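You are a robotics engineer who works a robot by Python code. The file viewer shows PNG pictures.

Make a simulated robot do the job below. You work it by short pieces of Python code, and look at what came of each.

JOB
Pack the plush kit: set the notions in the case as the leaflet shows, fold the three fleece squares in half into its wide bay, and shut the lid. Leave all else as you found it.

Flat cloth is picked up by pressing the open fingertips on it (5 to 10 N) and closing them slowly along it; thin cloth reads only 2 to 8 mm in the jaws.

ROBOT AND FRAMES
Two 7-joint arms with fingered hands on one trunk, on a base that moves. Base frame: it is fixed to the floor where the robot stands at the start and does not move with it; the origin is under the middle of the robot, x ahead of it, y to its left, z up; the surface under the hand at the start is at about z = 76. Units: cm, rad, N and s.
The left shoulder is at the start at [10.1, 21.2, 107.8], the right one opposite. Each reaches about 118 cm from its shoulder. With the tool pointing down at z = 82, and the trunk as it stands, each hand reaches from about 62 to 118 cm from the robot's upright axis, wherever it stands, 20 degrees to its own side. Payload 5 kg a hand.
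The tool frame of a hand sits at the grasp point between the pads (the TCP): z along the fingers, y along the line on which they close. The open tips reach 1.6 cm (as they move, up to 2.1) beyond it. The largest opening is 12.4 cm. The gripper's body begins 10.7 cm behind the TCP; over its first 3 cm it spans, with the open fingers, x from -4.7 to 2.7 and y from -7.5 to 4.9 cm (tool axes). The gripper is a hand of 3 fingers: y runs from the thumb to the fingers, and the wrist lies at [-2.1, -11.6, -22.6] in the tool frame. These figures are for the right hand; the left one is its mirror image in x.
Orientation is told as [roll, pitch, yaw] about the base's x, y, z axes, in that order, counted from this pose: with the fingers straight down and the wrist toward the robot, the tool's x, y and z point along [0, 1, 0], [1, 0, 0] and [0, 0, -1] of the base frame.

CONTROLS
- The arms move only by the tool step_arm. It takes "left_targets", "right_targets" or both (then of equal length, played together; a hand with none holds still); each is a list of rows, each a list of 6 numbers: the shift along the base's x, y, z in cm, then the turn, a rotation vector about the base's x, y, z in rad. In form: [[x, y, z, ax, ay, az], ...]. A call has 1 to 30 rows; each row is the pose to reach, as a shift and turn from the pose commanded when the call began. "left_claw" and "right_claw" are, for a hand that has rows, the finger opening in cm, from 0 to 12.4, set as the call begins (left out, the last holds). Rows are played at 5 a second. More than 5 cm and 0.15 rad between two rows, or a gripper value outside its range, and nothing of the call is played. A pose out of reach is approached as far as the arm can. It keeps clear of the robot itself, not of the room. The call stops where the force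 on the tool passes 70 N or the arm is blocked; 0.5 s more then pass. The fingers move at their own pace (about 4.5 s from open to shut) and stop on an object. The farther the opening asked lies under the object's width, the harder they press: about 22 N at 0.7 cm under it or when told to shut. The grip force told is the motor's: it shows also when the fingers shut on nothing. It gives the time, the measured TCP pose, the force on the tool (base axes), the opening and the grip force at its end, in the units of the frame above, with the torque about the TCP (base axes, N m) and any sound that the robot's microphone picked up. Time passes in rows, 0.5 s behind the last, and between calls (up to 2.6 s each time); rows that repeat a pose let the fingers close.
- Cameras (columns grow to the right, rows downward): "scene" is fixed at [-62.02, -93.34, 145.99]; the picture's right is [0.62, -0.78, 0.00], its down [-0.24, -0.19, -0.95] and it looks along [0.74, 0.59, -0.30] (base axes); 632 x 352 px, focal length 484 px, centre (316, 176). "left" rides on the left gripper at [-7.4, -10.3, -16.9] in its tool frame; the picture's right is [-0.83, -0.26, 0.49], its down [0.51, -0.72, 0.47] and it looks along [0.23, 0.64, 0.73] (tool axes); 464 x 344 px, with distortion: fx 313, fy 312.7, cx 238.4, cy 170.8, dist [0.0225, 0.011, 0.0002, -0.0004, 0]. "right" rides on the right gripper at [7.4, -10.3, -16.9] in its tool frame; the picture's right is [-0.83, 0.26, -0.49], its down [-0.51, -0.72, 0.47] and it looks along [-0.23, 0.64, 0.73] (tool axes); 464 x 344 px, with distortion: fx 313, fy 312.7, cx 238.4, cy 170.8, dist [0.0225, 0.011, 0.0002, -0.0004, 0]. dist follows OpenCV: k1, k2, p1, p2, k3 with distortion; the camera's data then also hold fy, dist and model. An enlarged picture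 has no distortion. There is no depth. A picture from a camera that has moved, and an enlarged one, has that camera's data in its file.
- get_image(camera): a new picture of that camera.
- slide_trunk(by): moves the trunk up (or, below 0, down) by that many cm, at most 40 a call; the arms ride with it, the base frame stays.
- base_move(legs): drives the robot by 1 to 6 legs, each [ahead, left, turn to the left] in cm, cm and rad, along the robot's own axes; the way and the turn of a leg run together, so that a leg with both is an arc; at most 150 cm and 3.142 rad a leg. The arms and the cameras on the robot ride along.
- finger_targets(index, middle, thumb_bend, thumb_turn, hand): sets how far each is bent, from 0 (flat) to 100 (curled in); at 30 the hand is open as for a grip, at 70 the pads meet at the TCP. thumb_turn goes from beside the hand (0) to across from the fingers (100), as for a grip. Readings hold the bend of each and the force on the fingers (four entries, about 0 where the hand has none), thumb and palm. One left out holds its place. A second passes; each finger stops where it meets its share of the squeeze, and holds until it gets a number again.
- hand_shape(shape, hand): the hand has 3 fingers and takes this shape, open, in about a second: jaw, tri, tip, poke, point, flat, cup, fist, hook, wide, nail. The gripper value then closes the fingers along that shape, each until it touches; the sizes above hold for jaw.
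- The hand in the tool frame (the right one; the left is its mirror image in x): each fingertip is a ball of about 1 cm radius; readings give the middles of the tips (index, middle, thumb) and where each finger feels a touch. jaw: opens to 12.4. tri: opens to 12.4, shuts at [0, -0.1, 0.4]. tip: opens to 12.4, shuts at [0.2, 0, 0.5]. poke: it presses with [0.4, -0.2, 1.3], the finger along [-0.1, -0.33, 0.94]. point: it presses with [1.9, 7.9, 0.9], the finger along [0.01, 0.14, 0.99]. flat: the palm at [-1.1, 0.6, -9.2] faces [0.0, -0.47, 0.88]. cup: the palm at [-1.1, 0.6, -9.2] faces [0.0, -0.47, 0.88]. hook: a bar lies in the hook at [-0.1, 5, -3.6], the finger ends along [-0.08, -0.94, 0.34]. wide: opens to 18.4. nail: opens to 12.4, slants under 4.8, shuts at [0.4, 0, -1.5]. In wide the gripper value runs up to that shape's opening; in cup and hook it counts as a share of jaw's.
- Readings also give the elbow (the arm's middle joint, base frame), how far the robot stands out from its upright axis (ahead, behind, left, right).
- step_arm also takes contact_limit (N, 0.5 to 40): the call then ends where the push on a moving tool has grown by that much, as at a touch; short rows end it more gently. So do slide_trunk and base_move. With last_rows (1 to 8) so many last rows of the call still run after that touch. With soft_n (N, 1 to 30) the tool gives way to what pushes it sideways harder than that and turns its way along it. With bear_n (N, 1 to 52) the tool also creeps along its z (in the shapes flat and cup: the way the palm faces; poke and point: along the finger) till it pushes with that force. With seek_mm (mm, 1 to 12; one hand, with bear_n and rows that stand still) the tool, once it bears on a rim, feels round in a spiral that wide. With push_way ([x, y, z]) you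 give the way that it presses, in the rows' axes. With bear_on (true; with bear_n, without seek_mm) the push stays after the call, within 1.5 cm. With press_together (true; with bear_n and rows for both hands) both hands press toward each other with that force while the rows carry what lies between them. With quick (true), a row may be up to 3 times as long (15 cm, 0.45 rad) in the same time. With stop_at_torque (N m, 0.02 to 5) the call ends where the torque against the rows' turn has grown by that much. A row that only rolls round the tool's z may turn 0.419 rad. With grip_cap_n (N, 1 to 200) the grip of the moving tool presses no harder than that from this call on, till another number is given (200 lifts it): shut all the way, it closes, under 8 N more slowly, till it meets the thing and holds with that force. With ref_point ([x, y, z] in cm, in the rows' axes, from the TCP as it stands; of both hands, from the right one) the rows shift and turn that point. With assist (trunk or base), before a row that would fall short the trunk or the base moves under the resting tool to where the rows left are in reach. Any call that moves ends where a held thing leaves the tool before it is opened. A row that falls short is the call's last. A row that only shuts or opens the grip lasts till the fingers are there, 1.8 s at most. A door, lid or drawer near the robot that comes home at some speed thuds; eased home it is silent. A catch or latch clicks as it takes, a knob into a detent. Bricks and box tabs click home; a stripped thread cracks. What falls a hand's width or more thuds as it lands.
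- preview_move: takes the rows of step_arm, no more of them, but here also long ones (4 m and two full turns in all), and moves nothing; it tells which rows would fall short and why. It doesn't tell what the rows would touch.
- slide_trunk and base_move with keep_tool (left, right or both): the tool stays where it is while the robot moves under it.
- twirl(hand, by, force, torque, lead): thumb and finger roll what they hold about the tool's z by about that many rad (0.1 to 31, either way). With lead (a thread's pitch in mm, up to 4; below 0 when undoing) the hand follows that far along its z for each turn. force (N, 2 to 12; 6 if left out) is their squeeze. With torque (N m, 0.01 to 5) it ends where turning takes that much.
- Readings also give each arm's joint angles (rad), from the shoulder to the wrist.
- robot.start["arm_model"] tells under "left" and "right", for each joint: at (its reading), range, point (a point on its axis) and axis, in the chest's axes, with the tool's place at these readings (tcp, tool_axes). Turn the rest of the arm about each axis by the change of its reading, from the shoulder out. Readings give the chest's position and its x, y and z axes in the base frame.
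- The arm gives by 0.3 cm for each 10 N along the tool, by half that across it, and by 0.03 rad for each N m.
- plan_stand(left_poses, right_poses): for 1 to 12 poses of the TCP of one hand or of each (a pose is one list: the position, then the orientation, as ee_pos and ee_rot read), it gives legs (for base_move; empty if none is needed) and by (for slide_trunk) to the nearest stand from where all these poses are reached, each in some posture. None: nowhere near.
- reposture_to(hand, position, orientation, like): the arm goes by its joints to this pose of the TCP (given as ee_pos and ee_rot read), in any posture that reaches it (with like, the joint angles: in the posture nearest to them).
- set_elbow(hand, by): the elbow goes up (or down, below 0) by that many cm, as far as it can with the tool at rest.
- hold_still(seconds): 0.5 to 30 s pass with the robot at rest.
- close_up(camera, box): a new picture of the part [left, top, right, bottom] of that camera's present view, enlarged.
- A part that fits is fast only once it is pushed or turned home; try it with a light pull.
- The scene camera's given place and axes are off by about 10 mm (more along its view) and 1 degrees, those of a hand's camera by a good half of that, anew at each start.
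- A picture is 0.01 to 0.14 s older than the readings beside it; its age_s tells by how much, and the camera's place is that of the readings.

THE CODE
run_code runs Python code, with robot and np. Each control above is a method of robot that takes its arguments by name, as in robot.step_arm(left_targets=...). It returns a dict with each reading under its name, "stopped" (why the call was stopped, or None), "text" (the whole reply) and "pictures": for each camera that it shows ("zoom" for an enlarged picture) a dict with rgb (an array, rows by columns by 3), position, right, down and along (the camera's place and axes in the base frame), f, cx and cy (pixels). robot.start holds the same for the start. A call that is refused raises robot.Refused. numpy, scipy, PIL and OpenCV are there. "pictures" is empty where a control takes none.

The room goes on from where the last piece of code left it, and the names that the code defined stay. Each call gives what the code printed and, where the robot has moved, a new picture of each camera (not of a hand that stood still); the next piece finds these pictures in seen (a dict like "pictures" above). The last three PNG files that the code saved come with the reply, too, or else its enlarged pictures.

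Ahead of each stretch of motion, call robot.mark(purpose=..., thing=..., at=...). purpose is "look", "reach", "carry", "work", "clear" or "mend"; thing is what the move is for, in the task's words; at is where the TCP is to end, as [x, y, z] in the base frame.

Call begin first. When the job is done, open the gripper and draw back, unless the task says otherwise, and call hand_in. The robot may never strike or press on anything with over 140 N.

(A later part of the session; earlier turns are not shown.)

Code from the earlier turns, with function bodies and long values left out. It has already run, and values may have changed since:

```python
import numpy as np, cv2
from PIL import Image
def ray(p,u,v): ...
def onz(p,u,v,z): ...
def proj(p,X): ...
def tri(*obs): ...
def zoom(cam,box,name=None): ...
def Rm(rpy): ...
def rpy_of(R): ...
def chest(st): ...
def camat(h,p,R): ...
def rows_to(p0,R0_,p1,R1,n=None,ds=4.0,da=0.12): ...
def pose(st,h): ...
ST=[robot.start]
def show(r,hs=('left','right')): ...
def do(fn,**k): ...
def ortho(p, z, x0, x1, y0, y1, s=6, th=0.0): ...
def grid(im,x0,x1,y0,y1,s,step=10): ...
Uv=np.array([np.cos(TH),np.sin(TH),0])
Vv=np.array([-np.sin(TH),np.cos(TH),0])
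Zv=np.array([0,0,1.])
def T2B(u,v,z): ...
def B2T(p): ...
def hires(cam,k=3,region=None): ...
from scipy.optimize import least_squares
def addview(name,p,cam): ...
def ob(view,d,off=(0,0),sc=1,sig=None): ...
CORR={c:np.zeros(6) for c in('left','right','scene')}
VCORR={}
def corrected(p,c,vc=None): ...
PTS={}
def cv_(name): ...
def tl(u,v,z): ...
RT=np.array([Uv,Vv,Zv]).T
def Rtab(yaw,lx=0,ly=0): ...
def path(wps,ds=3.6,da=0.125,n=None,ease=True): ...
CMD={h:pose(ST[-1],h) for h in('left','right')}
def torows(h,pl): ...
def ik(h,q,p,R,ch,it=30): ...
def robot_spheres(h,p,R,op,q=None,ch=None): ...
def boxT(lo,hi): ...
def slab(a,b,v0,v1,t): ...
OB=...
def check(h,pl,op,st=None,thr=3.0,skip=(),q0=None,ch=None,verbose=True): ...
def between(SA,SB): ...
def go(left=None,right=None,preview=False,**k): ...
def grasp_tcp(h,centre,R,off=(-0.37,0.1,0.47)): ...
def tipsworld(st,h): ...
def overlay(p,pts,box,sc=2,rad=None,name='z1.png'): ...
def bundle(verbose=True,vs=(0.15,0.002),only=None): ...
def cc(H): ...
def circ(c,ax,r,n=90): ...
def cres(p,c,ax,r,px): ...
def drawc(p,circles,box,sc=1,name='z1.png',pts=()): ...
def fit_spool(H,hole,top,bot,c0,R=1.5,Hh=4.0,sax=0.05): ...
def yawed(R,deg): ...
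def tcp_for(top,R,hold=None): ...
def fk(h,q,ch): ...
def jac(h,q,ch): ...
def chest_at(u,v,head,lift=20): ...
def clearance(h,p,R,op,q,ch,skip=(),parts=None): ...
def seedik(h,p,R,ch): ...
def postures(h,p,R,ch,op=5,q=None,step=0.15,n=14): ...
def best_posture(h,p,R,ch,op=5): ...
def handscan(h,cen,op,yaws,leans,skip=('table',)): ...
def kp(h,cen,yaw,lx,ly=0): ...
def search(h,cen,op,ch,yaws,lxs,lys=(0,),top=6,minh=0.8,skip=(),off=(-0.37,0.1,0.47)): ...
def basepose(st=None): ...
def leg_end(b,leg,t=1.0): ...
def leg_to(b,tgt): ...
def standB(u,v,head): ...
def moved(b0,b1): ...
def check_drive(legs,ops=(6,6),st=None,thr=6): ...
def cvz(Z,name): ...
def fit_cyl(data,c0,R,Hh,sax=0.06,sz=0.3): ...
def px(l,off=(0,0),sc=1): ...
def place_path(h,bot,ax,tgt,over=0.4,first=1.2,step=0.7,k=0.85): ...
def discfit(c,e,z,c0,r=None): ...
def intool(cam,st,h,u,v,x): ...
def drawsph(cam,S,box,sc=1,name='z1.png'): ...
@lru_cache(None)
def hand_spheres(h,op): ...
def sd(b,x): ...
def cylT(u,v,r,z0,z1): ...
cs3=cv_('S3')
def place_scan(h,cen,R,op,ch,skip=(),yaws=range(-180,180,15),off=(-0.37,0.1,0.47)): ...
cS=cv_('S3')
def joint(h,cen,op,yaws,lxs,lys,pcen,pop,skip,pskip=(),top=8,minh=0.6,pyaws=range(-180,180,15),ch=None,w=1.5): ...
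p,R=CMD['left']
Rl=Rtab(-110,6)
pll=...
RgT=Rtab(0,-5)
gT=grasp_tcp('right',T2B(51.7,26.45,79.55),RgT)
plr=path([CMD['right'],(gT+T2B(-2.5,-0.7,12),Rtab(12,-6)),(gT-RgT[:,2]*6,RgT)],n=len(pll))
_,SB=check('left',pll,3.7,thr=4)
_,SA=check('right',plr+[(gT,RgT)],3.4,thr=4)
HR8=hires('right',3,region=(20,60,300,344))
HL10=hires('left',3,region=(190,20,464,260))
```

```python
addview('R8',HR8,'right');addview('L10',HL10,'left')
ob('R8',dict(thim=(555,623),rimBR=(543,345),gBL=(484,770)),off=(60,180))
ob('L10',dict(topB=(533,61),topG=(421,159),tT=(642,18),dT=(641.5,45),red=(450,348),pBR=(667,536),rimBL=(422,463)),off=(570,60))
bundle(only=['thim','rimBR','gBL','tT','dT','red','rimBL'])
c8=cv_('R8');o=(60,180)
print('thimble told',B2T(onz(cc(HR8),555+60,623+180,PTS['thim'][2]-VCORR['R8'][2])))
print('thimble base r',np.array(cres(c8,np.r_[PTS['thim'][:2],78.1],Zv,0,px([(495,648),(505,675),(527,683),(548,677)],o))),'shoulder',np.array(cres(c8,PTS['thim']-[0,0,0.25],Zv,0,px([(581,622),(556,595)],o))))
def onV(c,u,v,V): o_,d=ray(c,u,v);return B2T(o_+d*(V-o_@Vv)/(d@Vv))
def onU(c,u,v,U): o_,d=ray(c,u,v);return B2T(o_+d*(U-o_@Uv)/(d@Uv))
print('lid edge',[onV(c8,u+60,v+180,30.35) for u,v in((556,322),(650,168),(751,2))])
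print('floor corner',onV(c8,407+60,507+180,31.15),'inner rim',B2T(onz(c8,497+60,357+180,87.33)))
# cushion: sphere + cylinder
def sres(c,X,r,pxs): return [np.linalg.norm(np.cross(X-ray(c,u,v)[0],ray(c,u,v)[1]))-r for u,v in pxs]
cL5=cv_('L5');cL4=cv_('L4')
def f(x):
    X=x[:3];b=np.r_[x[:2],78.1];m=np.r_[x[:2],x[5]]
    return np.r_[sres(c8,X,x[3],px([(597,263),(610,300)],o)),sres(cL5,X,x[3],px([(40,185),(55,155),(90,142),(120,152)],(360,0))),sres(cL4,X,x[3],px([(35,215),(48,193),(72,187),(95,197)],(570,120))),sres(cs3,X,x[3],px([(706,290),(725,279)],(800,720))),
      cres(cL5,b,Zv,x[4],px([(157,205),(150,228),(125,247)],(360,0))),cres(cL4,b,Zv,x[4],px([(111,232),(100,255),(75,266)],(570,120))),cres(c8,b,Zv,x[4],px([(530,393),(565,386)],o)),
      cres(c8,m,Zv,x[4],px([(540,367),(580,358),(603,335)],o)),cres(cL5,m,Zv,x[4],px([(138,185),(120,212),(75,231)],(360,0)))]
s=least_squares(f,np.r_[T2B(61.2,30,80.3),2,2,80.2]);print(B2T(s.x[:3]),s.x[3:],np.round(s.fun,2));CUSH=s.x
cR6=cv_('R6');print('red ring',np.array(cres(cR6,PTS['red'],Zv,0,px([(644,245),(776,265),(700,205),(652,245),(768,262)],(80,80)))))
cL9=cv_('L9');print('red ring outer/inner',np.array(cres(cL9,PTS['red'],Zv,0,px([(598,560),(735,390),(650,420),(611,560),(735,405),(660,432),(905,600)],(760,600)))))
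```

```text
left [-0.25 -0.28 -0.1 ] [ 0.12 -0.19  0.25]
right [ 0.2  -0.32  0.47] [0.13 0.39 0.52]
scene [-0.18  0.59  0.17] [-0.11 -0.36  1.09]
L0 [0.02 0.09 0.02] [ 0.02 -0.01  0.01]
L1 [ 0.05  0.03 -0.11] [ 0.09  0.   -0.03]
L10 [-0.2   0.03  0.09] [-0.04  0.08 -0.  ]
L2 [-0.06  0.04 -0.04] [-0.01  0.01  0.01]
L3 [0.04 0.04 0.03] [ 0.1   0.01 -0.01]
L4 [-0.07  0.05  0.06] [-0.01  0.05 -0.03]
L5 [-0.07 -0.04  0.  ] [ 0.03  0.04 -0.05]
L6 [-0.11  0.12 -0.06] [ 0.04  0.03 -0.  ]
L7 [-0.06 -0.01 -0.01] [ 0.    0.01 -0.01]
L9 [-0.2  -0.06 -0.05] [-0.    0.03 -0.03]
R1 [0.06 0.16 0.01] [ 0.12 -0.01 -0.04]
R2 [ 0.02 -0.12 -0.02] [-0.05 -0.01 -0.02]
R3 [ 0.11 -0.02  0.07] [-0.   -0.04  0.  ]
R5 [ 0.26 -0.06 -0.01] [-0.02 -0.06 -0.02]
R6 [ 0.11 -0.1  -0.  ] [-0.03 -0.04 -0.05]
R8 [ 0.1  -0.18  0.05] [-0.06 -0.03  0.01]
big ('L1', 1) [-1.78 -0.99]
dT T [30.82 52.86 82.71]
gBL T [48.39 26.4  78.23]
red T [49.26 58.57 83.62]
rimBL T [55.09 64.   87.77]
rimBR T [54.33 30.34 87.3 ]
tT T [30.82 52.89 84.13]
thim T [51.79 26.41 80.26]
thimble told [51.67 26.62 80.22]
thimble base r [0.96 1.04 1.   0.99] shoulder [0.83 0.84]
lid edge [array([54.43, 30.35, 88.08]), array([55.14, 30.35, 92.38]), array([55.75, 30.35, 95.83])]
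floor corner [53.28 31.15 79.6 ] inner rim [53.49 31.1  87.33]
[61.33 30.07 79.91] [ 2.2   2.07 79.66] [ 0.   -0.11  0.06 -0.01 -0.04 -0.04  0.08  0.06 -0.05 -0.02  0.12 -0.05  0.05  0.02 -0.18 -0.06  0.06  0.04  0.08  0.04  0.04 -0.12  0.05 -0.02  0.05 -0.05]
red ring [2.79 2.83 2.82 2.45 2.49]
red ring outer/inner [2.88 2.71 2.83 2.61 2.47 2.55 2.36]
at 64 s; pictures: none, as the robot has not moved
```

```python
gT=grasp_tcp('right',T2B(51.66,26.6,79.5),RgT,off=(-0.35,-0.05,0.45))
pl=path([CMD['right'],(gT,RgT)],ds=2.2);check('right',pl,3.4)
r=go(right=pl,contact_limit=5)
if r['stopped'] is None: r=go(right=[CMD['right']]*2,right_claw=0.5,grip_cap_n=8)
ZT=zoom('right',[195,195,285,285],'z1.png');ZT['cam']='right'
```

```text
right 4 rows ikerr 0.000 {'lid': (1.7, 'fing', 3), 'leaf': (2.1, 'fing', 3), 'wallB': (1.4, 'tip', 3), 'wallR': (1.4, 'tip', 3), 'thim': (0.9, 'tip', 3), 'table': (0.3, 'tip', 3), 'cush': (1.7, 'fing', 3)} q [ 1.04  0.6  -1.19  2.19  0.33 -1.36  1.01] elbowT [ 13.74 -12.01  94.95]
right T [51.81 26.84 80.  ] err [ 0.1  -0.07  0.02] rot err [-0.01 -0.17  0.24]
t 66.9 stopped: None
right pos [56.39, 14.99, 80.0] rot [0.087, -0.003, -0.214] F [-0.2, 0.1, 0.1] T [-0.02, -0.04, -0.01] open 3.42 grip 0.0 ff [0.0, 0.0, 0.0, 0.0, 0.1, 0.0]
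   q [1.045, 0.602, -1.185, 2.187, 0.333, -1.358, 1.005] elbow [10.79, -14.79, 94.9] tips [[0.83, 2.58, 0.5], [-1.64, 2.76, 0.4], [0.02, -2.79, 0.38]] bend [60.0, 59.0, 59.0, 100.0]
["right joints allow a turn about the tool's z of: [0.873, -4.189]"]
right T [51.8  26.84 79.99] err [ 0.09 -0.07  0.01] rot err [-0.01 -0.17  0.24]
t 68.4 stopped: None
right pos [56.38, 14.99, 79.99] rot [0.087, -0.003, -0.214] F [0.0, 0.0, 0.4] T [0.02, -0.03, 0.01] open 1.16 grip 6.6 ff [3.6, 0.7, 0.1, 0.0, 4.2, 0.0]
   q [1.045, 0.604, -1.185, 2.187, 0.333, -1.358, 1.005] elbow [10.79, -14.79, 94.9] tips [[0.84, 1.49, 0.52], [-1.58, 1.49, 0.41], [0.01, -1.33, 0.26]] bend [66.0, 67.0, 67.0, 100.0]
["right joints allow a turn about the tool's z of: [0.873, -4.189]"]
at 68 s; pictures: scene, right, z1.png
```

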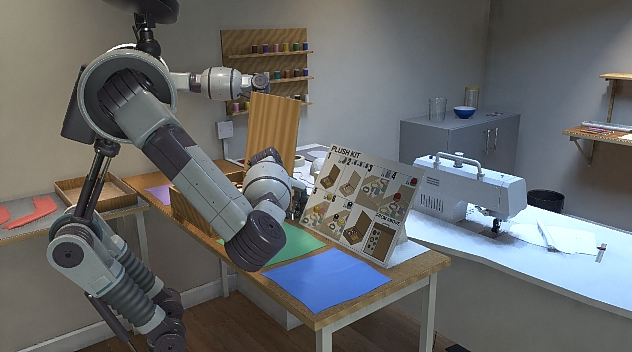

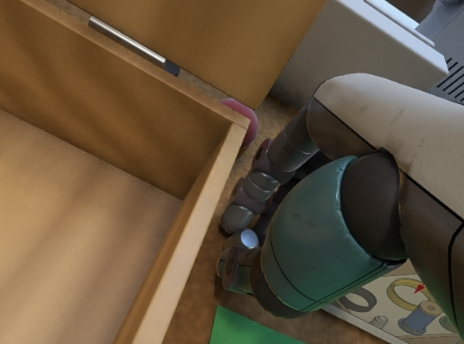

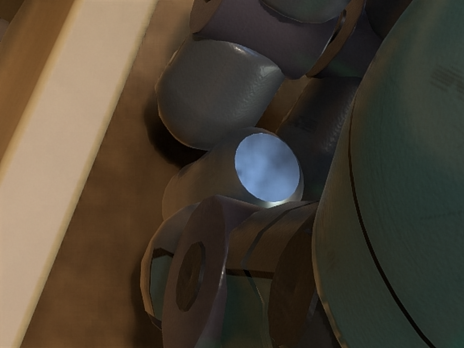

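```python
c=cc(ZT);top=onz(c,267,168,80.22);p,R=pose(ST[-1],'right');HOLD=dict(h='right',top=R.T@(top-p));print(B2T(top),HOLD)
print('flat top r',np.array(cres(c,top,Zv,0,[(235,160),(300,176),(262,133),(272,203)])))
del OB['thim']
p,R=CMD['right'];pegT=PTS['dT']-T2B(0.2,-0.05,0)
Rp=yawed(RgT,145);pre=tcp_for(pegT+[0,0,2.2+1.42+2.3],Rp);fin=tcp_for(pegT+[0,0,2.2],Rp)
plr=path([(p,R),(p-R[:,2]*5+T2B(-1.5,0,0),R),(T2B(45,26,92),yawed(R,15)),(T2B(36,38,94),yawed(R,80)),(pre+T2B(0,-2,3),yawed(R,138)),(pre,Rp)],ds=4,da=0.14)
q,SA=check('right',plr,1.2,thr=3.5);check('right',[(fin,Rp)],2.2,q0=q);go(right=plr+[(fin,Rp)],preview=True)
print(between(SA,[robot_spheres('left',*CMD['left'],4,ST[-1]['left_joint angles'],chest(ST[-1]))]))
```

```text
[52.24 26.48 80.22] {'h': 'right', 'top': array([-0.33,  0.44, -0.26])}
flat top r [0.6  0.63 0.63 0.61]
right 21 rows ikerr 0.000 {'table': (2.6, 'tip', 0), 'lid': (1.9, 'fing', 1), 'leaf': (2.3, 'fing', 0), 'wallB': (1.5, 'tip', 0), 'wallR': (1.4, 'tip', 0), 'wallF': (3.4, 'tip', 20), 'spB': (2.9, 'tip', 20)} q [ 1.43  0.06 -1.53  2.01  1.64 -1.5  -0.94] elbowT [ 37.08   5.89 102.41]
right 1 rows ikerr 0.000 {'wallF': (1.6, 'fing', 0), 'bay': (0.3, 'tip', 0), 'div': (0.8, 'tip', 0), 'spB': (1.3, 'tip', 0), 'ringK': (1.0, 'tip', 0)} q [ 1.4   0.07 -1.57  1.97  1.6  -1.47 -0.99] elbowT [ 35.96   5.68 100.89]
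['every row is in reach']
(20.9, 'wrist', 'fing', 20)
at 68 s; pictures: scene
```

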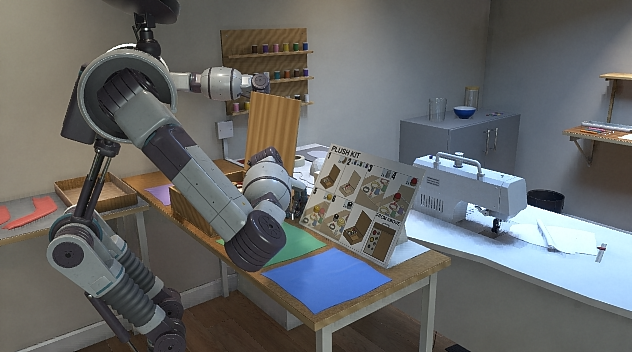

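```python
robot.mark(purpose='carry',thing='thimble',at=[float(x) for x in fin])
r=go(right=plr)
HR9=hires('right',4,region=(130,190,290,344));Image.fromarray(HR9['rgb'][760:,520:1160]).save('z1.png')
ZL=zoom('left',[365,0,445,58],'z2.png')
```

```text
right T [30.8  52.32 88.35] err [ 0.02 -0.05 -0.05] rot err [-0.08  0.26  0.2 ]
t 73.1 stopped: None
right pos [41.39, 44.41, 88.35] rot [0.091, -0.003, 2.316] F [-0.1, -0.1, -0.1] T [-0.01, -0.03, -0.02] open 0.94 grip 5.5 ff [5.0, 1.8, 0.0, 0.0, 5.6, 0.0]
   q [1.435, 0.059, -1.529, 2.004, 1.649, -1.501, -0.944] elbow [37.51, -2.32, 102.4] tips [[0.84, 1.49, 0.52], [-1.53, 1.46, 0.57], [0.01, -1.33, 0.26]] bend [66.0, 67.0, 67.0, 100.0]
["right joints allow a turn about the tool's z of: [2.269, -2.618]"]
at 73 s; pictures: scene, right, z1.png, z2.png
```

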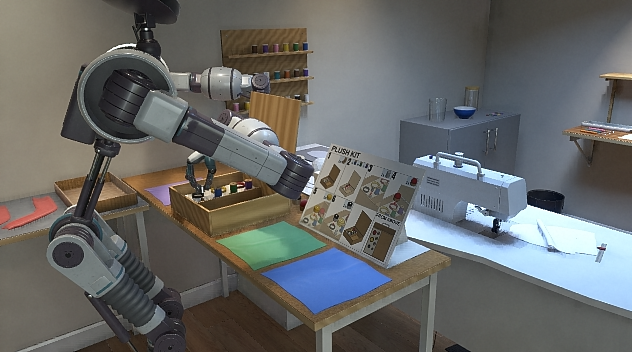

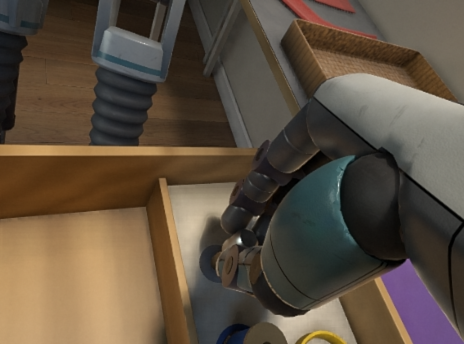

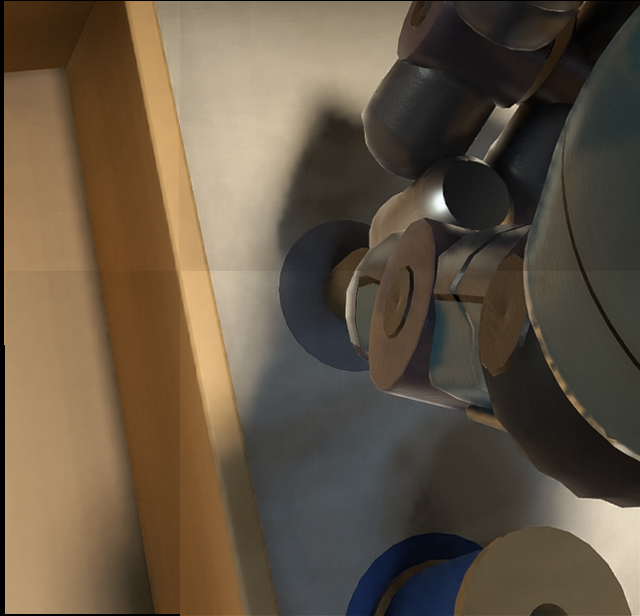

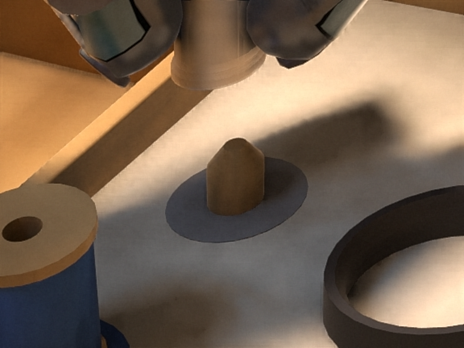

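```python
o=(520,760);c=cc(HR9)
cR5=cv_('R5');_,rT=discfit(cR5,px([(408,595),(558,590),(490,521),(478,666),(425,547),(535,642)],(80,520)),82.71,PTS['dT']);print('disc r',rT)
dg,_=discfit(c,px([(279,290),(290,250),(320,226),(355,220),(292,335),(320,362),(352,371)],o),82.71,PTS['dT'],rT);print('disc told',B2T(dg),'map',B2T(PTS['dT']))
off=PTS['dT']-dg;cR=corrected(HR9,CORR['right'],np.r_[off,0,0,0]);zl=cvz(ZL,'L10')
print('peg in ZL',proj(zl,PTS['tT']),proj(zl,PTS['dT']))
def fit_cone(data,c0,Rt,Rb,Hh,sax=0.08,sz=0.25):
    def f(x):
        ax=np.array([x[3],x[4],1.]);ax/=np.linalg.norm(ax);c=x[:3];r=[]
        for p,k,px_ in data:
            if k=='c': r+=list((proj(p,c)-px_)/p['f']*((c-p['position'])@p['along'])/0.015)
            else: r+=list(np.array(cres(p,c-ax*(Hh if k=='b' else 0),ax,Rb if k=='b' else Rt,px_))/0.035)
        return r+[(c[2]-c0[2])/sz,x[3]/sax,x[4]/sax]
    s=least_squares(f,np.r_[c0,0,0]);x=s.x;ax=np.array([x[3],x[4],1.]);ax/=np.linalg.norm(ax)
    print('top',B2T(x[:3]),'bottom',B2T(x[:3]-Hh*ax),'axis',ax@RT,'res',np.round(s.fun,1));return x[:3],ax
p,R=pose(ST[-1],'right');top=p+R@HOLD['top']+off;print('pred',B2T(top))
dat=[(cR,'c',px((475,193),o)),(cR,'b',px([(369,240),(374,215),(392,198)],o)),(zl,'b',px([(170,73),(180,86),(205,90),(235,83),(258,69),(266,57)]))]
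top,ax=fit_cone(dat,top,0.62,1.0,2.2)
im1=drawc(zl,[(top-2.2*ax,ax,1.0),(PTS['dT'],Zv,rT)],(130,0,330,260),2,pts=[PTS['tT']],name=None)
im2=drawc(cR,[(top,ax,0.62),(top-2.2*ax,ax,1.0),(PTS['dT'],Zv,rT)],(780,880,1080,1140),2,name=None)
Image.fromarray(np.hstack([im1,im2])).save('z1.png')
```

```text
disc r 1.515181443000801
disc told [30.56 53.   82.71] map [30.82 52.86 82.71]
peg in ZL [237.46 144.5 ] [237.04 196.58]
pred [30.91 52.72 88.58]
top [30.94 52.67 88.58] bottom [31.09 52.63 86.38] axis [-0.07  0.02  1.  ] res [ 0.1  0.5 -0.7 -0.1  0.2 -1.3  0.4  1.1 -0.1 -1.  -1.1 -0.  -0.8  0.4]
at 73 s; pictures: z1.png
```

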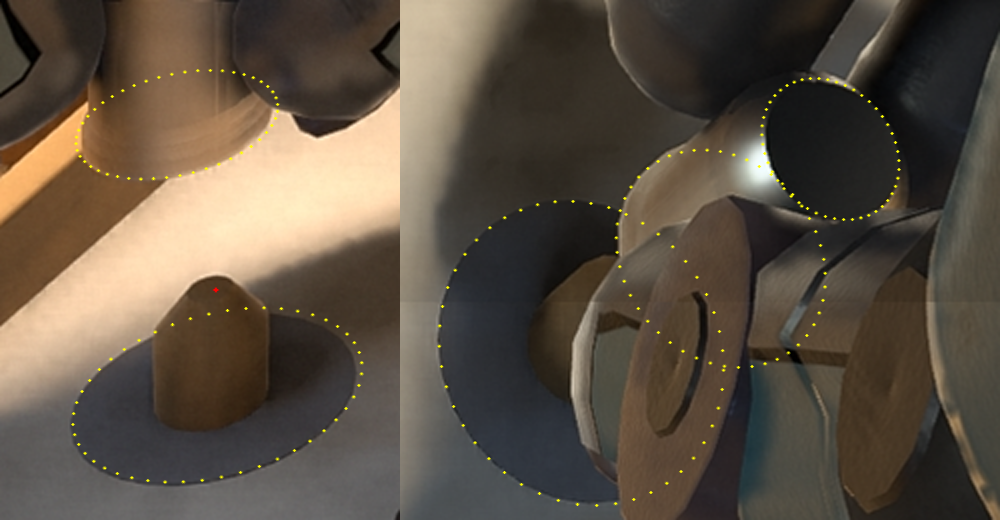

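```python
pl=place_path('right',top-2.2*ax,ax,T2B(30.83,52.86,82.71),k=0.6,first=0.9,over=0.3,step=0.6)
r=go(right=pl,contact_limit=3)
ZL2=zoom('left',[365,0,445,58],'z1.png')
```

```text
right T [30.68 52.56 84.67] err [ 0.08 -0.02  0.23] rot err [ 0.18 -0.01  0.21]
t 75.5 stopped: stopped in row 7 (right hand): the force on the tool changed by as much as was asked; the commanded pose now lies on the row's line, as far along as the tool got
right pos [41.33, 44.67, 84.67] rot [0.099, -0.042, 2.316] F [-0.1, -0.1, -0.2] T [0.01, -0.03, -0.02] open 1.06 grip 6.8 ff [5.1, 1.7, 0.1, 0.1, 6.5, 0.0]
   q [1.382, 0.073, -1.559, 1.953, 1.632, -1.482, -1.012] elbow [35.99, -1.99, 100.31] tips [[0.89, 1.5, 0.48], [-1.53, 1.46, 0.57], [0.07, -1.46, 0.27]] bend [67.0, 67.0, 67.0, 100.0]
["right joints allow a turn about the tool's z of: [2.269, -2.443]", "stopped in row 7 (right hand): the force on the tool changed by as much as was asked; the commanded pose now lies on the row's line, as far along as the tool got"]
at 76 s; pictures: scene, right, z1.png
```

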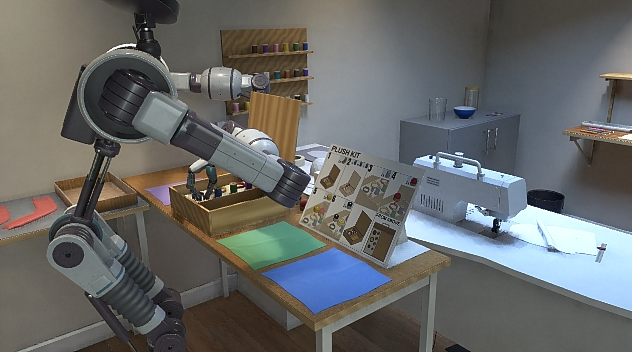

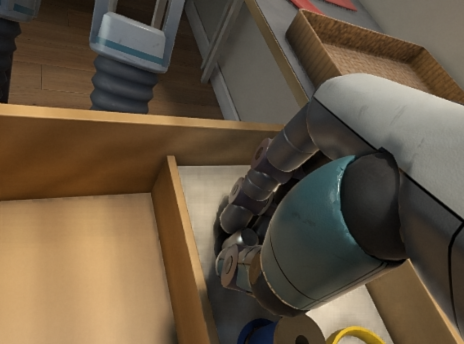

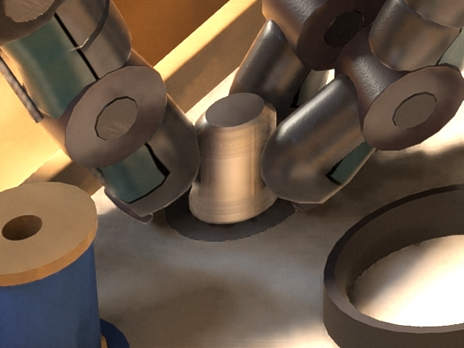

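```python
from scipy.optimize import differential_evolution, minimize
OB.update(thimP=cylT(30.83,52.86,1.0,82,84.9),wallB=boxT((53.5,30.35,78),(54.35,64.0,87.3)),wallR=boxT((22.9,30.35,78),(54.3,31.15,87.3)),wallL=boxT((22.9,63.2,78),(54.3,64.05,87.3)),wallF=boxT((22.6,30.35,78),(23.7,64,87.3)),
 lid=slab((54.85,88.0),(61.15,119.5),30.35,63.8,0.9),leaf=slab((51.2,78.3),(66.0,104.5),-21.4,20.6,0.7),ringR=cylT(49.26,58.57,2.8,82,83.62),ringY=cylT(40.53,58.68,3.08,82,83.65),ringK=cylT(31.9,58.8,2.35,82,83.7),
 bay=boxT((23,49,78),(53.5,63.3,82.72)),table=boxT((18.5,-29,75),(70,116,78.06)))
def sdf_cush(x):
    r=np.hypot(x[0],x[1]);return r-2.15 if x[2]<1.75 else np.hypot(r,x[2]-1.75)-2.17
def sdf_cyl(R_,H_): return lambda x:(np.hypot(x[0],x[1])-R_ if x[2]<H_ else np.hypot(max(np.hypot(x[0],x[1])-R_,0),x[2]-H_))
def balls(h,op):
    m=-1 if h=='left' else 1;y=op/2+0.85
    return np.array([[0.85*m,y,0.5],[-1.55*m,y,0.5],[0,-y-0.25,0.3]])
def contact(h,R,sdf,hlow,op0):
    "TCP relative to the object's bottom centre, and the opening"
    def f(x):
        B_=balls(h,x[3])@R.T+x[:3];return [sdf(b)-0.9 for b in B_]+[B_[:,2].min()-hlow]
    s=least_squares(f,[0,0,hlow+0.6,op0]);B_=balls(h,s.x[3])@R.T+s.x[:3];return s.x[:3],s.x[3],B_[:,2]
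def clear2(h,p,R,op,skip,parts=None):
    return clearance(h,p,R,round(float(op),1),None,None,skip,parts)
CB=T2B(61.3,30.05,78.06);RB=T2B(49.26,58.57,82.72)
def evalc(x,h='right',v=False):
    yaw,lx,ly,dy,zr=x;R=Rtab(yaw,lx,ly);t,op,hs=contact(h,R,sdf_cush,1.2,4)
    c1=clear2(h,CB+t,R,op+1.1,('cush','table'));c1b=clear2(h,CB+t+[0,0,3]+T2B(-0.5,-0.3,0),R,op+1.1,('cush','table'))
    Rp=yawed(R,dy);tp=yawed(np.eye(3),dy)@t;pp=RB+tp+[0,0,zr]
    c2=clear2(h,pp,Rp,op+0.5,('bay','ringR'))
    if v: print(np.round(x,1),'op %.1f'%op,hs,c1,c1b,c2,[ (b and b[:2]) for b in(best_posture(h,CB+t,R,chest(ST[-1])),best_posture(h,pp,Rp,chest(ST[-1])))])
    return min(c1[0],c1b[0]+0.1,c2[0]+0.4)
rng=np.random.default_rng(0);res=[]
for yaw in(5,12,20,28,36):
  for lx in(-16,-12,-8,-4):
    for ly in(-28,-22,-16,-10,0):
      for py in(40,48,56,64): res.append((evalc((yaw,lx,ly,py-yaw,0.65)),(yaw,lx,ly,py-yaw,0.65)))
res.sort(key=lambda r:-r[0])
for s_,x in res[:10]: evalc(x,v=True)
res2=[]
for yaw in(0,10,20,110,125,140):
  for lx in(-25,-18,-12,-6):
    for ly in(8,16,24):
      for py in(165,180,195,210): res2.append((evalc((yaw,lx,ly,py-yaw,0.65)),(yaw,lx,ly,py-yaw,0.65)))
res2.sort(key=lambda r:-r[0])
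for s_,x in res2[:5]: evalc(x,v=True)
```

```text
[ 20.   -8.  -22.   44.    0.6] op 3.9 [3.3  2.96 1.2 ] (0.8, 'lid', 'body') (0.6, 'lid', 'body') (0.3, 'spG', 'thumb') [((8.5, 'table', 'fore'), 0.49), ((8.3, 'wallR', 'fore'), 0.52)]
[ 28.   -8.  -22.   36.    0.6] op 3.9 [3.3  2.96 1.2 ] (0.9, 'leaf', 'body') (1.2, 'lid', 'body') (0.3, 'spG', 'thumb') [((8.2, 'table', 'fore'), 0.53), ((8.3, 'wallR', 'fore'), 0.52)]
[ 36.   -4.  -22.   28.    0.6] op 3.9 [3.25 3.08 1.2 ] (0.6, 'leaf', 'body') (0.7, 'lid', 'body') (0.2, 'spG', 'thumb') [((8.8, 'strutL', 'fore'), 0.56), ((8.3, 'wallR', 'fore'), 0.49)]
[ 12.  -16.  -28.   52.    0.6] op 3.8 [3.85 3.19 1.2 ] (0.6, 'wallR', 'thumb') (0.5, 'wallB', 'tip') (0.1, 'lid', 'fing') [((8.3, 'table', 'fore'), 0.48), ((7.6, 'wallR', 'fore'), 0.55)]
[ 20.  -12.  -28.   44.    0.6] op 3.8 [3.83 3.33 1.2 ] (1.0, 'leaf', 'body') (1.2, 'wallB', 'tip') (0.1, 'spG', 'thumb') [((8.4, 'table', 'fore'), 0.5), ((8.2, 'wallR', 'fore'), 0.52)]
[ 12.  -12.  -28.   52.    0.6] op 3.8 [3.83 3.33 1.2 ] (0.4, 'wallR', 'thumb') (0.5, 'wallR', 'tip') (0.1, 'spG', 'thumb') [((8.7, 'table', 'fore'), 0.46), ((8.2, 'wallR', 'fore'), 0.52)]
[ 12.  -12.  -22.   52.    0.6] op 3.9 [3.33 2.84 1.2 ] (0.5, 'wallR', 'thumb') (0.6, 'wallB', 'tip') (0.0, 'wallB', 'tip') [((9.4, 'table', 'fore'), 0.48), ((7.5, 'lid', 'fore'), 0.54)]
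[ 20.  -12.  -22.   44.    0.6] op 3.9 [3.33 2.84 1.2 ] (1.0, 'leaf', 'body') (1.3, 'wallR', 'tip') (0.0, 'wallB', 'tip') [((8.5, 'table', 'fore'), 0.51), ((7.5, 'lid', 'fore'), 0.54)]
[ 20.   -8.  -28.   44.    0.6] op 3.7 [3.79 3.46 1.2 ] (0.8, 'lid', 'body') (0.7, 'lid', 'body') (0.0, 'spG', 'thumb') [((8.6, 'table', 'fore'), 0.48), ((8.2, 'wallR', 'fore'), 0.5)]
[ 28.   -8.  -28.   36.    0.6] op 3.7 [3.79 3.46 1.2 ] (0.8, 'leaf', 'body') (1.2, 'lid', 'body') (0.0, 'spG', 'thumb') [((8.6, 'table', 'fore'), 0.52), ((8.2, 'wallR', 'fore'), 0.5)]
[125.  -25.   24.   55.    0.6] op 3.4 [2.21 1.2  4.  ] (0.6, 'pot', 'fing') (0.4, 'lid', 'fing') (0.3, 'wallL', 'fing') [((-0.4, 'lid', 'fore'), 0.37), None]
[125.  -25.   24.   70.    0.6] op 3.4 [2.21 1.2  4.  ] (0.6, 'pot', 'fing') (0.4, 'lid', 'fing') (0.3, 'ringY', 'tip') [((-0.4, 'lid', 'fore'), 0.37), None]
[125.  -18.   16.   55.    0.6] op 3.8 [1.94 1.2  3.36] (0.5, 'pot', 'fing') (0.4, 'lid', 'fing') (0.2, 'wallB', 'tip') [((1.3, 'leaf', 'fore'), 0.28), None]
[125.  -18.   16.   70.    0.6] op 3.8 [1.94 1.2  3.36] (0.5, 'pot', 'fing') (0.4, 'lid', 'fing') (0.4, 'wallB', 'tip') [((1.3, 'leaf', 'fore'), 0.28), None]
[125.  -18.   16.   85.    0.6] op 3.8 [1.94 1.2  3.36] (0.5, 'pot', 'fing') (0.4, 'lid', 'fing') (-0.0, 'spG', 'fing') [((1.3, 'leaf', 'fore'), 0.28), None]
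at 76 s; pictures: none, as the robot has not moved
```

```python
RgC=Rtab(25,-9,-21);tC,opC,hs=contact('right',RgC,sdf_cush,1.2,4);gC=CB+tC-T2B(0.1,-0.18,0.05);print(B2T(gC),opC,hs)
OB['cush']=cylT(61.3,30.05,2.15,78,80.6);OB['cush2']=cylT(61.3,30.05,1.2,78,82.0)
gCm=CB+tC
for d in((0,0,0),(-0.3,-0.2,1.5),(-0.8,-0.5,3),(-2,-0.9,4),(-4,-1.5,4.8),(-7,-2.5,6),(-7,-3.5,6),(-10,-3.5,8),(-13,-3,11)):
    print(d,clear2('right',gCm+T2B(*d),RgC,5.2,('table','cush','cush2')),clear2('right',gCm+T2B(*d),RgC,5.2,('table','lid','leaf','wallR','wallB','pot')))
```

```text
[60.85 30.32 80.57] 3.8955720608997946 [3.22 2.84 1.2 ]
(0, 0, 0) (1.0, 'leaf', 'body') (0.4, 'cush', 'tip')
(-0.3, -0.2, 1.5) (1.3, 'lid', 'body') (0.9, 'cush', 'tip')
(-0.8, -0.5, 3) (1.3, 'lid', 'body') (1.6, 'cush2', 'tip')
(-2, -0.9, 4) (1.1, 'lid', 'body') (2.2, 'cush2', 'tip')
(-4, -1.5, 4.8) (0.7, 'lid', 'fing') (3.0, 'cush2', 'tip')
(-7, -2.5, 6) (0.2, 'lid', 'fing') (5.0, 'cush2', 'tip')
(-7, -3.5, 6) (1.1, 'lid', 'tip') (5.4, 'cush2', 'tip')
(-10, -3.5, 8) (0.5, 'lid', 'tip') (8.5, 'cush2', 'tip')
(-13, -3, 11) (3.0, 'lid', 'fing') (12.0, 'strutL', 'fing')
at 76 s; pictures: none, as the robot has not moved
```

```python
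robot.mark(purpose='clear',thing='thimble',at=[float(x) for x in CMD['right'][0]+[0,0,5]])
r=go(right=[CMD['right']],right_claw=2.3)
p,R=CMD['right']
plr=path([(p,R),(p+[0,0,5],R),(T2B(34,42,94),Rtab(105,-6,-5)),(gC+T2B(-17,-3,11),Rtab(42,-8,-17)),(gC+T2B(-10,-4.5,7),RgC),(gC+T2B(-7,-3.8,5.5),RgC),(gC+T2B(-4,-2.2,4.5),RgC)],ds=3.8,da=0.14)
check('right',plr,5.2);go(right=plr,preview=True)
robot.mark(purpose='reach',thing='pincushion',at=[float(x) for x in gC])
r=go(right=plr[:3])
```

```text
right T [30.66 52.55 84.7 ] err [-0.02 -0.    0.03] rot err [ 0.05 -0.03 -0.  ]
t 76.7 stopped: None
right pos [41.31, 44.67, 84.7] rot [0.098, -0.042, 2.316] F [-0.2, -0.1, -0.1] T [0.02, -0.04, -0.02] open 2.2 grip 0.0 ff [0.0, 0.0, 0.0, 0.0, 0.0, 0.1]
   q [1.382, 0.073, -1.559, 1.953, 1.634, -1.482, -1.011] elbow [35.99, -1.99, 100.31] tips [[0.97, 2.08, 0.61], [-1.43, 2.13, 0.5], [0.0, -2.2, 0.34]] bend [62.0, 63.0, 63.0, 100.0]
["right joints allow a turn about the tool's z of: [2.269, -2.443]"]
right 20 rows ikerr 0.000 {'wallF': (1.6, 'tip', 0), 'bay': (2.7, 'tip', 0), 'div': (1.7, 'tip', 0), 'spB': (1.3, 'tip', 0), 'ringK': (2.4, 'tip', 0), 'thimP': (2.0, 'tip', 0), 'lid': (1.0, 'tip', 17), 'wallB': (1.4, 'tip', 17), 'wallR': (1.4, 'tip', 17), 'leaf': (2.4, 'body', 19), 'cush2': (2.7, 'tip', 19)} q [ 0.92  0.65 -0.98  2.14  0.52 -0.82  0.51] elbowT [  8.76 -12.73  93.65]
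['every row is in reach']
right T [30.99 51.47 91.46] err [0.01 0.04 0.02] rot err [ 0.02 -0.11 -0.07]
t 78.0 stopped: None
right pos [41.4, 43.54, 91.46] rot [0.096, -0.052, 2.142] F [0.0, -0.1, -0.2] T [0.03, 0.01, -0.02] open 2.22 grip 0.1 ff [0.1, 0.0, 0.1, 0.0, 0.0, 0.0]
   q [1.421, 0.124, -1.45, 2.066, 1.66, -1.454, -0.803] elbow [35.59, -4.69, 102.1] tips [[0.97, 2.08, 0.61], [-1.43, 2.13, 0.5], [0.0, -2.2, 0.34]] bend [62.0, 63.0, 63.0, 100.0]
["right joints allow a turn about the tool's z of: [2.094, -2.618]"]
at 78 s; pictures: scene, right
```

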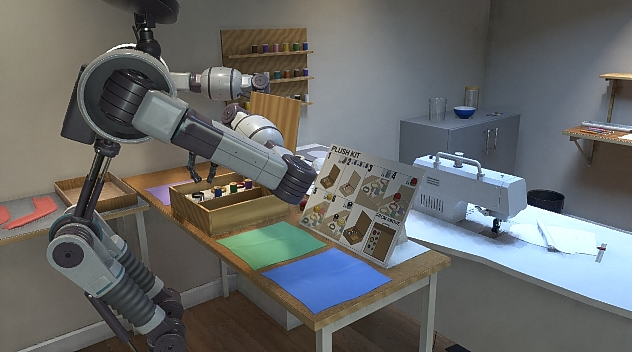

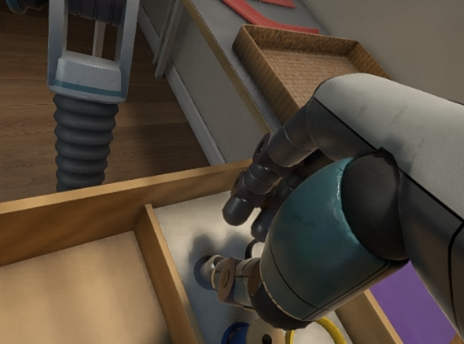

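```python
r=go(right=plr[3:],right_claw=5.2)
HR10=hires('right',3,region=(100,80,330,344));Image.fromarray(HR10['rgb'][240:,300:990]).save('z1.png')
ZL=zoom('left',[110,0,230,130],'z2.png')
```

```text
right T [56.82 28.11 85.03] err [-0.03 -0.   -0.04] rot err [0.37 0.07 0.07]
t 81.8 stopped: None
right pos [61.56, 15.15, 85.03] rot [0.175, -0.363, 0.157] F [-0.4, 0.0, -0.2] T [0.02, -0.09, -0.03] open 5.08 grip 0.1 ff [0.1, 0.0, 0.1, 0.0, 0.0, 0.1]
   q [0.901, 0.644, -0.951, 2.138, 0.534, -0.82, 0.48] elbow [5.49, -13.81, 93.09] tips [[0.84, 3.57, 0.5], [-1.56, 3.52, 0.45], [0.01, -3.66, 0.31]] bend [53.0, 53.0, 55.0, 100.0]
["right joints allow a turn about the tool's z of: [2.094, -4.887]"]
at 82 s; pictures: scene, right, z1.png, z2.png
```

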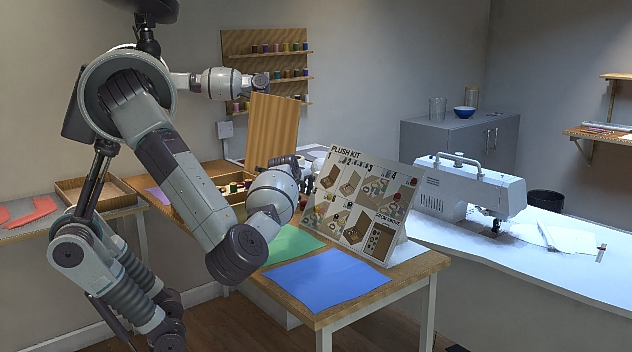

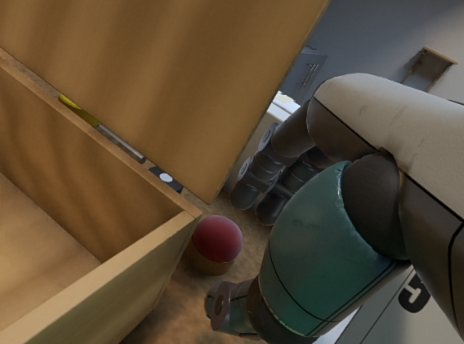

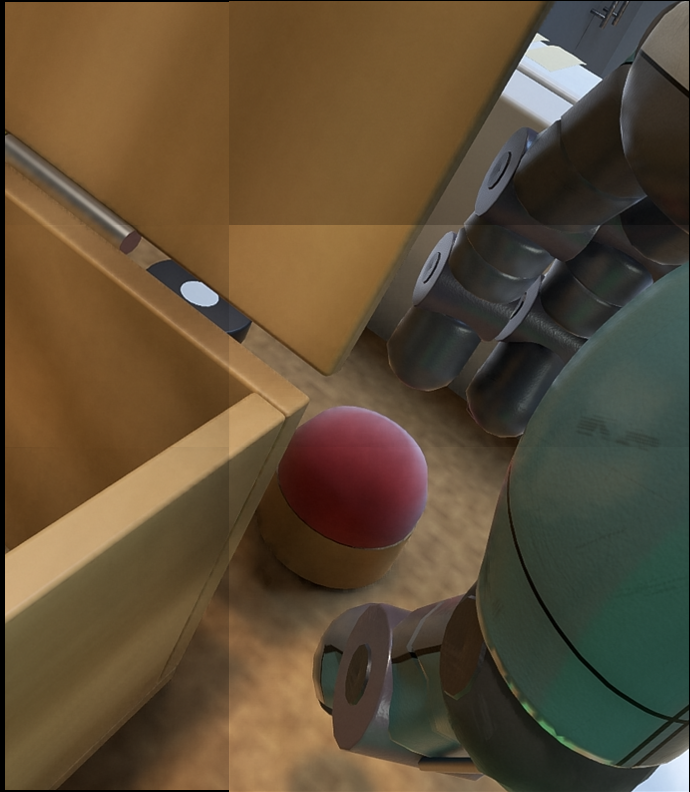

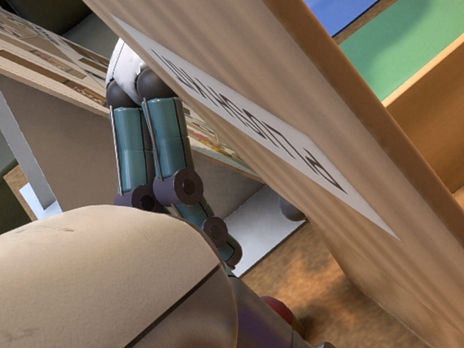

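```python
o=(300,240);addview('R10',HR10,'right');ob('R10',dict(pot=(199.5,294),rimBR=(308,399)),off=o);bundle(False);print(VCORR['R10'][:3]@RT,B2T(PTS['pot']))
c10=cv_('R10');c8=cv_('R8');cL5=cv_('L5');cL4=cv_('L4');o8=(60,180)
def f(x):
    X=x[:3];b=np.r_[x[:2],78.06];m=np.r_[x[:2],x[5]]
    return np.r_[sres(c8,X,x[3],px([(597,263),(610,300)],o8)),sres(cL5,X,x[3],px([(55,155),(90,142),(120,152)],(360,0))),sres(cL4,X,x[3],px([(48,193),(72,187),(95,197)],(570,120))),
      sres(c10,X,x[3],px([(300,425),(345,406),(400,425),(428,480)],o)),cres(c10,m,Zv,x[4],px([(300,520),(345,545),(385,546),(410,530)],o)),cres(c10,b,Zv,x[4],px([(270,548),(300,578),(345,589),(385,573)],o)),
      cres(cL5,b,Zv,x[4],px([(157,205),(150,228),(125,247)],(360,0))),cres(cL4,b,Zv,x[4],px([(111,232),(100,255),(75,266)],(570,120))),cres(c8,b,Zv,x[4],px([(530,393),(565,386)],o8)),
      cres(c8,m,Zv,x[4],px([(540,367),(580,358),(603,335)],o8)),cres(cL5,m,Zv,x[4],px([(138,185),(120,212),(75,231)],(360,0)))]
s=least_squares(f,CUSH);print(B2T(s.x[:3]),s.x[3:],np.round(s.fun,2));CUSH=s.x
CB=np.r_[CUSH[:2],78.06]
drawc(c10,[(CB,Zv,CUSH[4]),(np.r_[CUSH[:2],CUSH[5]],Zv,CUSH[4])],(520,620,780,860),2);
```

```text
[ 0.12 -0.21  0.01] [62.9  37.65 80.93]
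[61.33 30.15 79.9 ] [ 2.21  2.08 79.69] [ 0.03 -0.05 -0.02 -0.05 -0.04  0.04 -0.07 -0.03  0.1   0.09  0.01 -0.03  0.   -0.1  -0.11 -0.03  0.05  0.09  0.01  0.02  0.04 -0.04 -0.26 -0.07  0.02  0.01
  0.07  0.09  0.06 -0.06  0.12  0.01  0.1  -0.03]
at 82 s; pictures: z1.png
```

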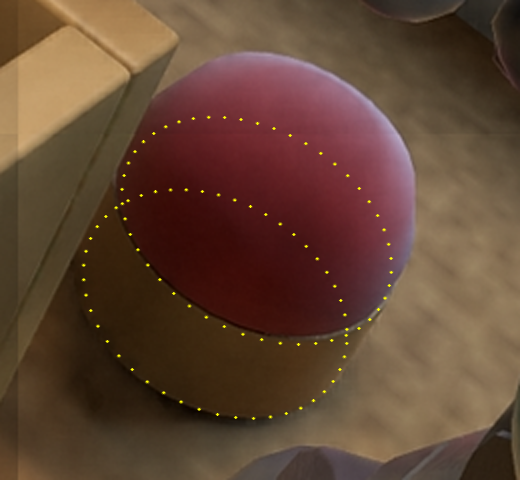

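```python
gC=CB+tC-VCORR['R10'][:3]
pl=path([CMD['right'],(gC+T2B(-2,-1.1,3.8),RgC),(gC+T2B(-0.7,-0.45,2.6),RgC),(gC,RgC)],ds=1.6)
r=go(right=pl,contact_limit=5)
if r['stopped'] is None: r=go(right=[CMD['right']]*2,right_claw=3.0,grip_cap_n=10)
ZC=zoom('right',[185,180,295,290],'z1.png');ZC['cam']='right'
```

```text
right T [60.82 30.47 80.97] err [-0.04  0.03  0.36] rot err [0.37 0.07 0.07]
t 85.4 stopped: stopped in row 6 (right hand): the force on the tool changed by as much as was asked; the commanded pose now lies on the row's line, as far along as the tool got
right pos [65.97, 16.58, 80.97] rot [0.175, -0.363, 0.157] F [-0.1, 0.0, 0.0] T [0.01, -0.09, -0.03] open 5.12 grip 0.0 ff [0.0, 0.0, 0.0, 0.1, 0.4, 0.0]
   q [0.916, 0.552, -0.993, 1.995, 0.501, -0.766, 0.452] elbow [8.99, -11.31, 91.3] tips [[0.84, 3.57, 0.5], [-1.56, 3.52, 0.45], [0.01, -3.66, 0.31]] bend [53.0, 53.0, 54.0, 100.0]
["right joints allow a turn about the tool's z of: [2.269, -4.887]", "stopped in row 6 (right hand): the force on the tool changed by as much as was asked; the commanded pose now lies on the row's line, as far along as the tool got"]
at 85 s; pictures: scene, right, z1.png
```

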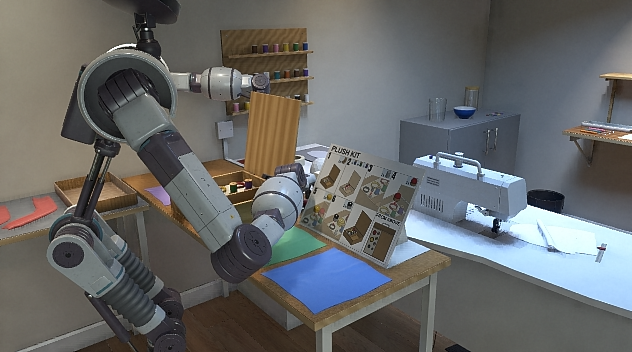

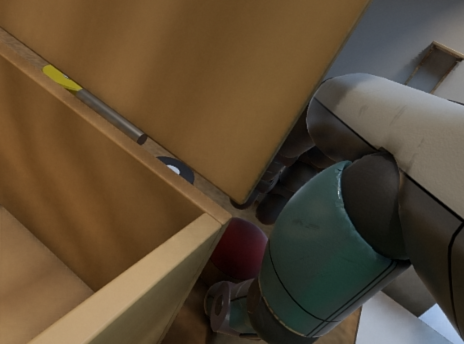

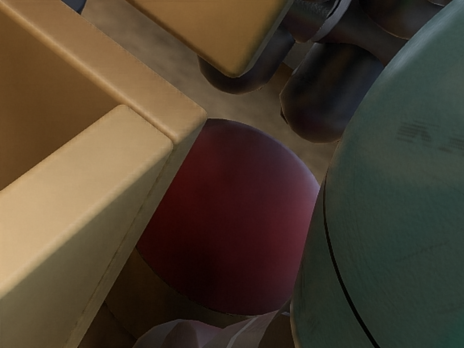

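```python
p,R=CMD['right'];R=RgC
r=go(right=[(p+[0,0,-0.05],R),(p+[0,0,-0.1],R),(p+[0,0,-0.18],R),(p+[0,0,-0.2],R),(p+[0,0,-0.2],R),(p+[0,0,-0.2],R)],right_claw=2.8,grip_cap_n=10)
ZC=zoom('right',[185,180,295,290],'z1.png');ZC['cam']='right'
```

```text
right T [60.87 30.37 80.83] err [ 0.05 -0.09  0.06] rot err [-0.44 -0.06  0.11]
t 86.7 stopped: None
right pos [66.0, 16.48, 80.83] rot [0.16, -0.36, 0.163] F [-0.3, 0.0, 1.4] T [0.01, -0.06, -0.03] open 3.72 grip 10.0 ff [7.2, 1.6, 0.0, 0.1, 7.9, 0.0]
   q [0.918, 0.55, -0.995, 1.995, 0.492, -0.771, 0.449] elbow [9.1, -11.3, 91.31] tips [[0.89, 2.85, 0.53], [-1.56, 2.56, 0.42], [0.06, -2.83, 0.33]] bend [58.0, 60.0, 58.0, 100.0]
["right joints allow a turn about the tool's z of: [2.269, -4.887]"]
at 87 s; pictures: scene, right, z1.png
```

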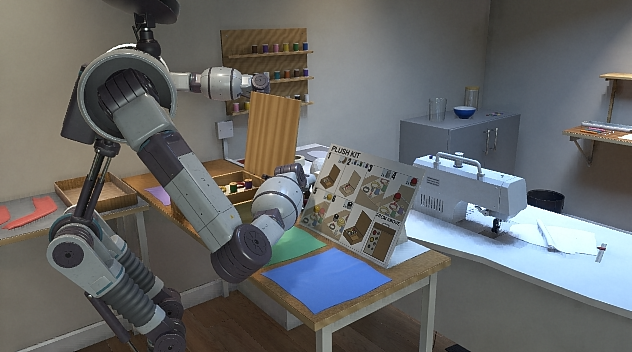

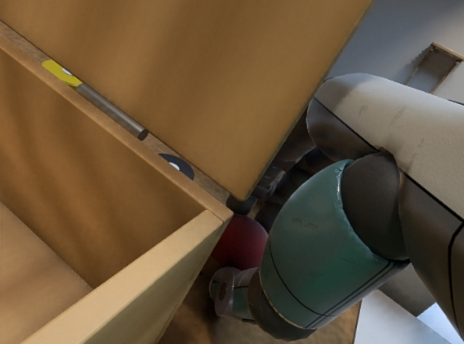

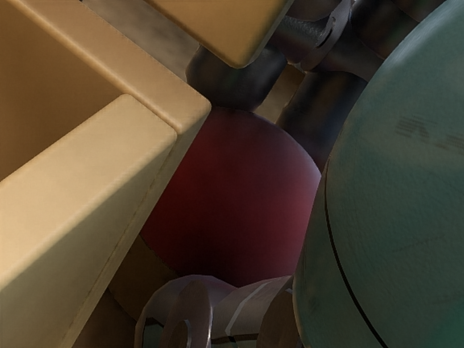

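```python
p,R=pose(ST[-1],'right');HOLD=dict(h='right',top=R.T@(CB-VCORR['R10'][:3]-p));print(HOLD)
for k in('cush','cush2'): OB.pop(k,None)
p,R=CMD['right'];RB=T2B(49.26,58.57,82.72);offR=T2B(0.2,-0.1,0)
Rp=yawed(RgC,37);pre=tcp_for(RB-offR+[0,0,5.6],Rp);fin=tcp_for(RB-offR+[0,0,0.6],Rp)
plr=path([(p,R),(p+T2B(-0.7,-0.45,2.6),R),(p+T2B(-4,-2.2,4.5),R),(p+T2B(-7,-3.8,5.5),R),(p+T2B(-11,-4.5,8),R),(T2B(44,30,94.5),yawed(R,10)),(T2B(44,46,94.5),yawed(R,30)),(pre+T2B(-1.5,-3,1.5),Rp),(pre,Rp)],ds=3.4)
q,SA=check('right',plr,3.7);check('right',[(fin+offR,Rp)],4.2,q0=q);go(right=plr+[(fin,Rp)],preview=True)
print(between(SA,[robot_spheres('left',*CMD['left'],4,ST[-1]['left_joint angles'],chest(ST[-1]))]));print([B2T(x[0]) for x in plr[:8]])
robot.mark(purpose='carry',thing='pincushion',at=[float(x) for x in fin])
r=go(right=plr[:6])
ZC=zoom('right',[185,180,295,290],'z1.png');ZC['cam']='right'
```

```text
{'h': 'right', 'top': array([-0.58, -0.69,  2.65])}
right 18 rows ikerr 0.000 {'table': (2.3, 'tip', 0), 'lid': (0.7, 'tip', 3), 'leaf': (1.8, 'body', 0), 'wallB': (1.2, 'tip', 3), 'wallR': (1.2, 'tip', 3)} q [ 1.14  0.22 -1.26  2.06  0.81 -0.95  0.2 ] elbowT [26.25  1.83 92.62]
right 1 rows ikerr 0.000 {'lid': (0.4, 'fing', 0), 'wallB': (0.1, 'tip', 0), 'wallL': (0.6, 'tip', 0), 'bay': (1.0, 'tip', 0), 'spG': (0.4, 'thumb', 0), 'ringR': (0.1, 'tip', 0), 'spP': (1.1, 'tip', 0)} q [ 1.09  0.24 -1.3   2.    0.8  -0.87  0.14] elbowT [24.24  1.58 91.24]
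['every row is in reach']
(8.9, 'fing', 'fing', 17)
[array([60.45, 30.22, 82.64]), array([58.37, 29.08, 84.62]), array([55.71, 27.61, 85.65]), array([52.94, 26.44, 86.7 ]), array([50.28, 25.98, 88.42]), array([47.87, 26.38, 90.48]), array([45.76, 27.53, 92.6 ]), array([44.08, 29.51, 94.41])]
right T [47.81 26.28 90.46] err [-0.07 -0.1  -0.02] rot err [-0.12 -0.   -0.27]
t 88.4 stopped: None
right pos [52.36, 15.31, 90.46] rot [0.166, -0.361, 0.2] F [-0.5, 0.1, -0.9] T [0.04, -0.13, -0.05] open 3.64 grip 10.0 ff [6.4, 1.5, 0.0, 0.0, 7.4, 0.1]
   q [0.859, 0.82, -0.906, 2.386, 0.576, -0.869, 0.532] elbow [-1.1, -17.31, 96.98] tips [[0.89, 2.85, 0.53], [-1.56, 2.56, 0.42], [0.06, -2.83, 0.33]] bend [58.0, 60.0, 58.0, 100.0]
["right joints allow a turn about the tool's z of: [1.92, -5.061]"]
at 88 s; pictures: scene, right, z1.png
```

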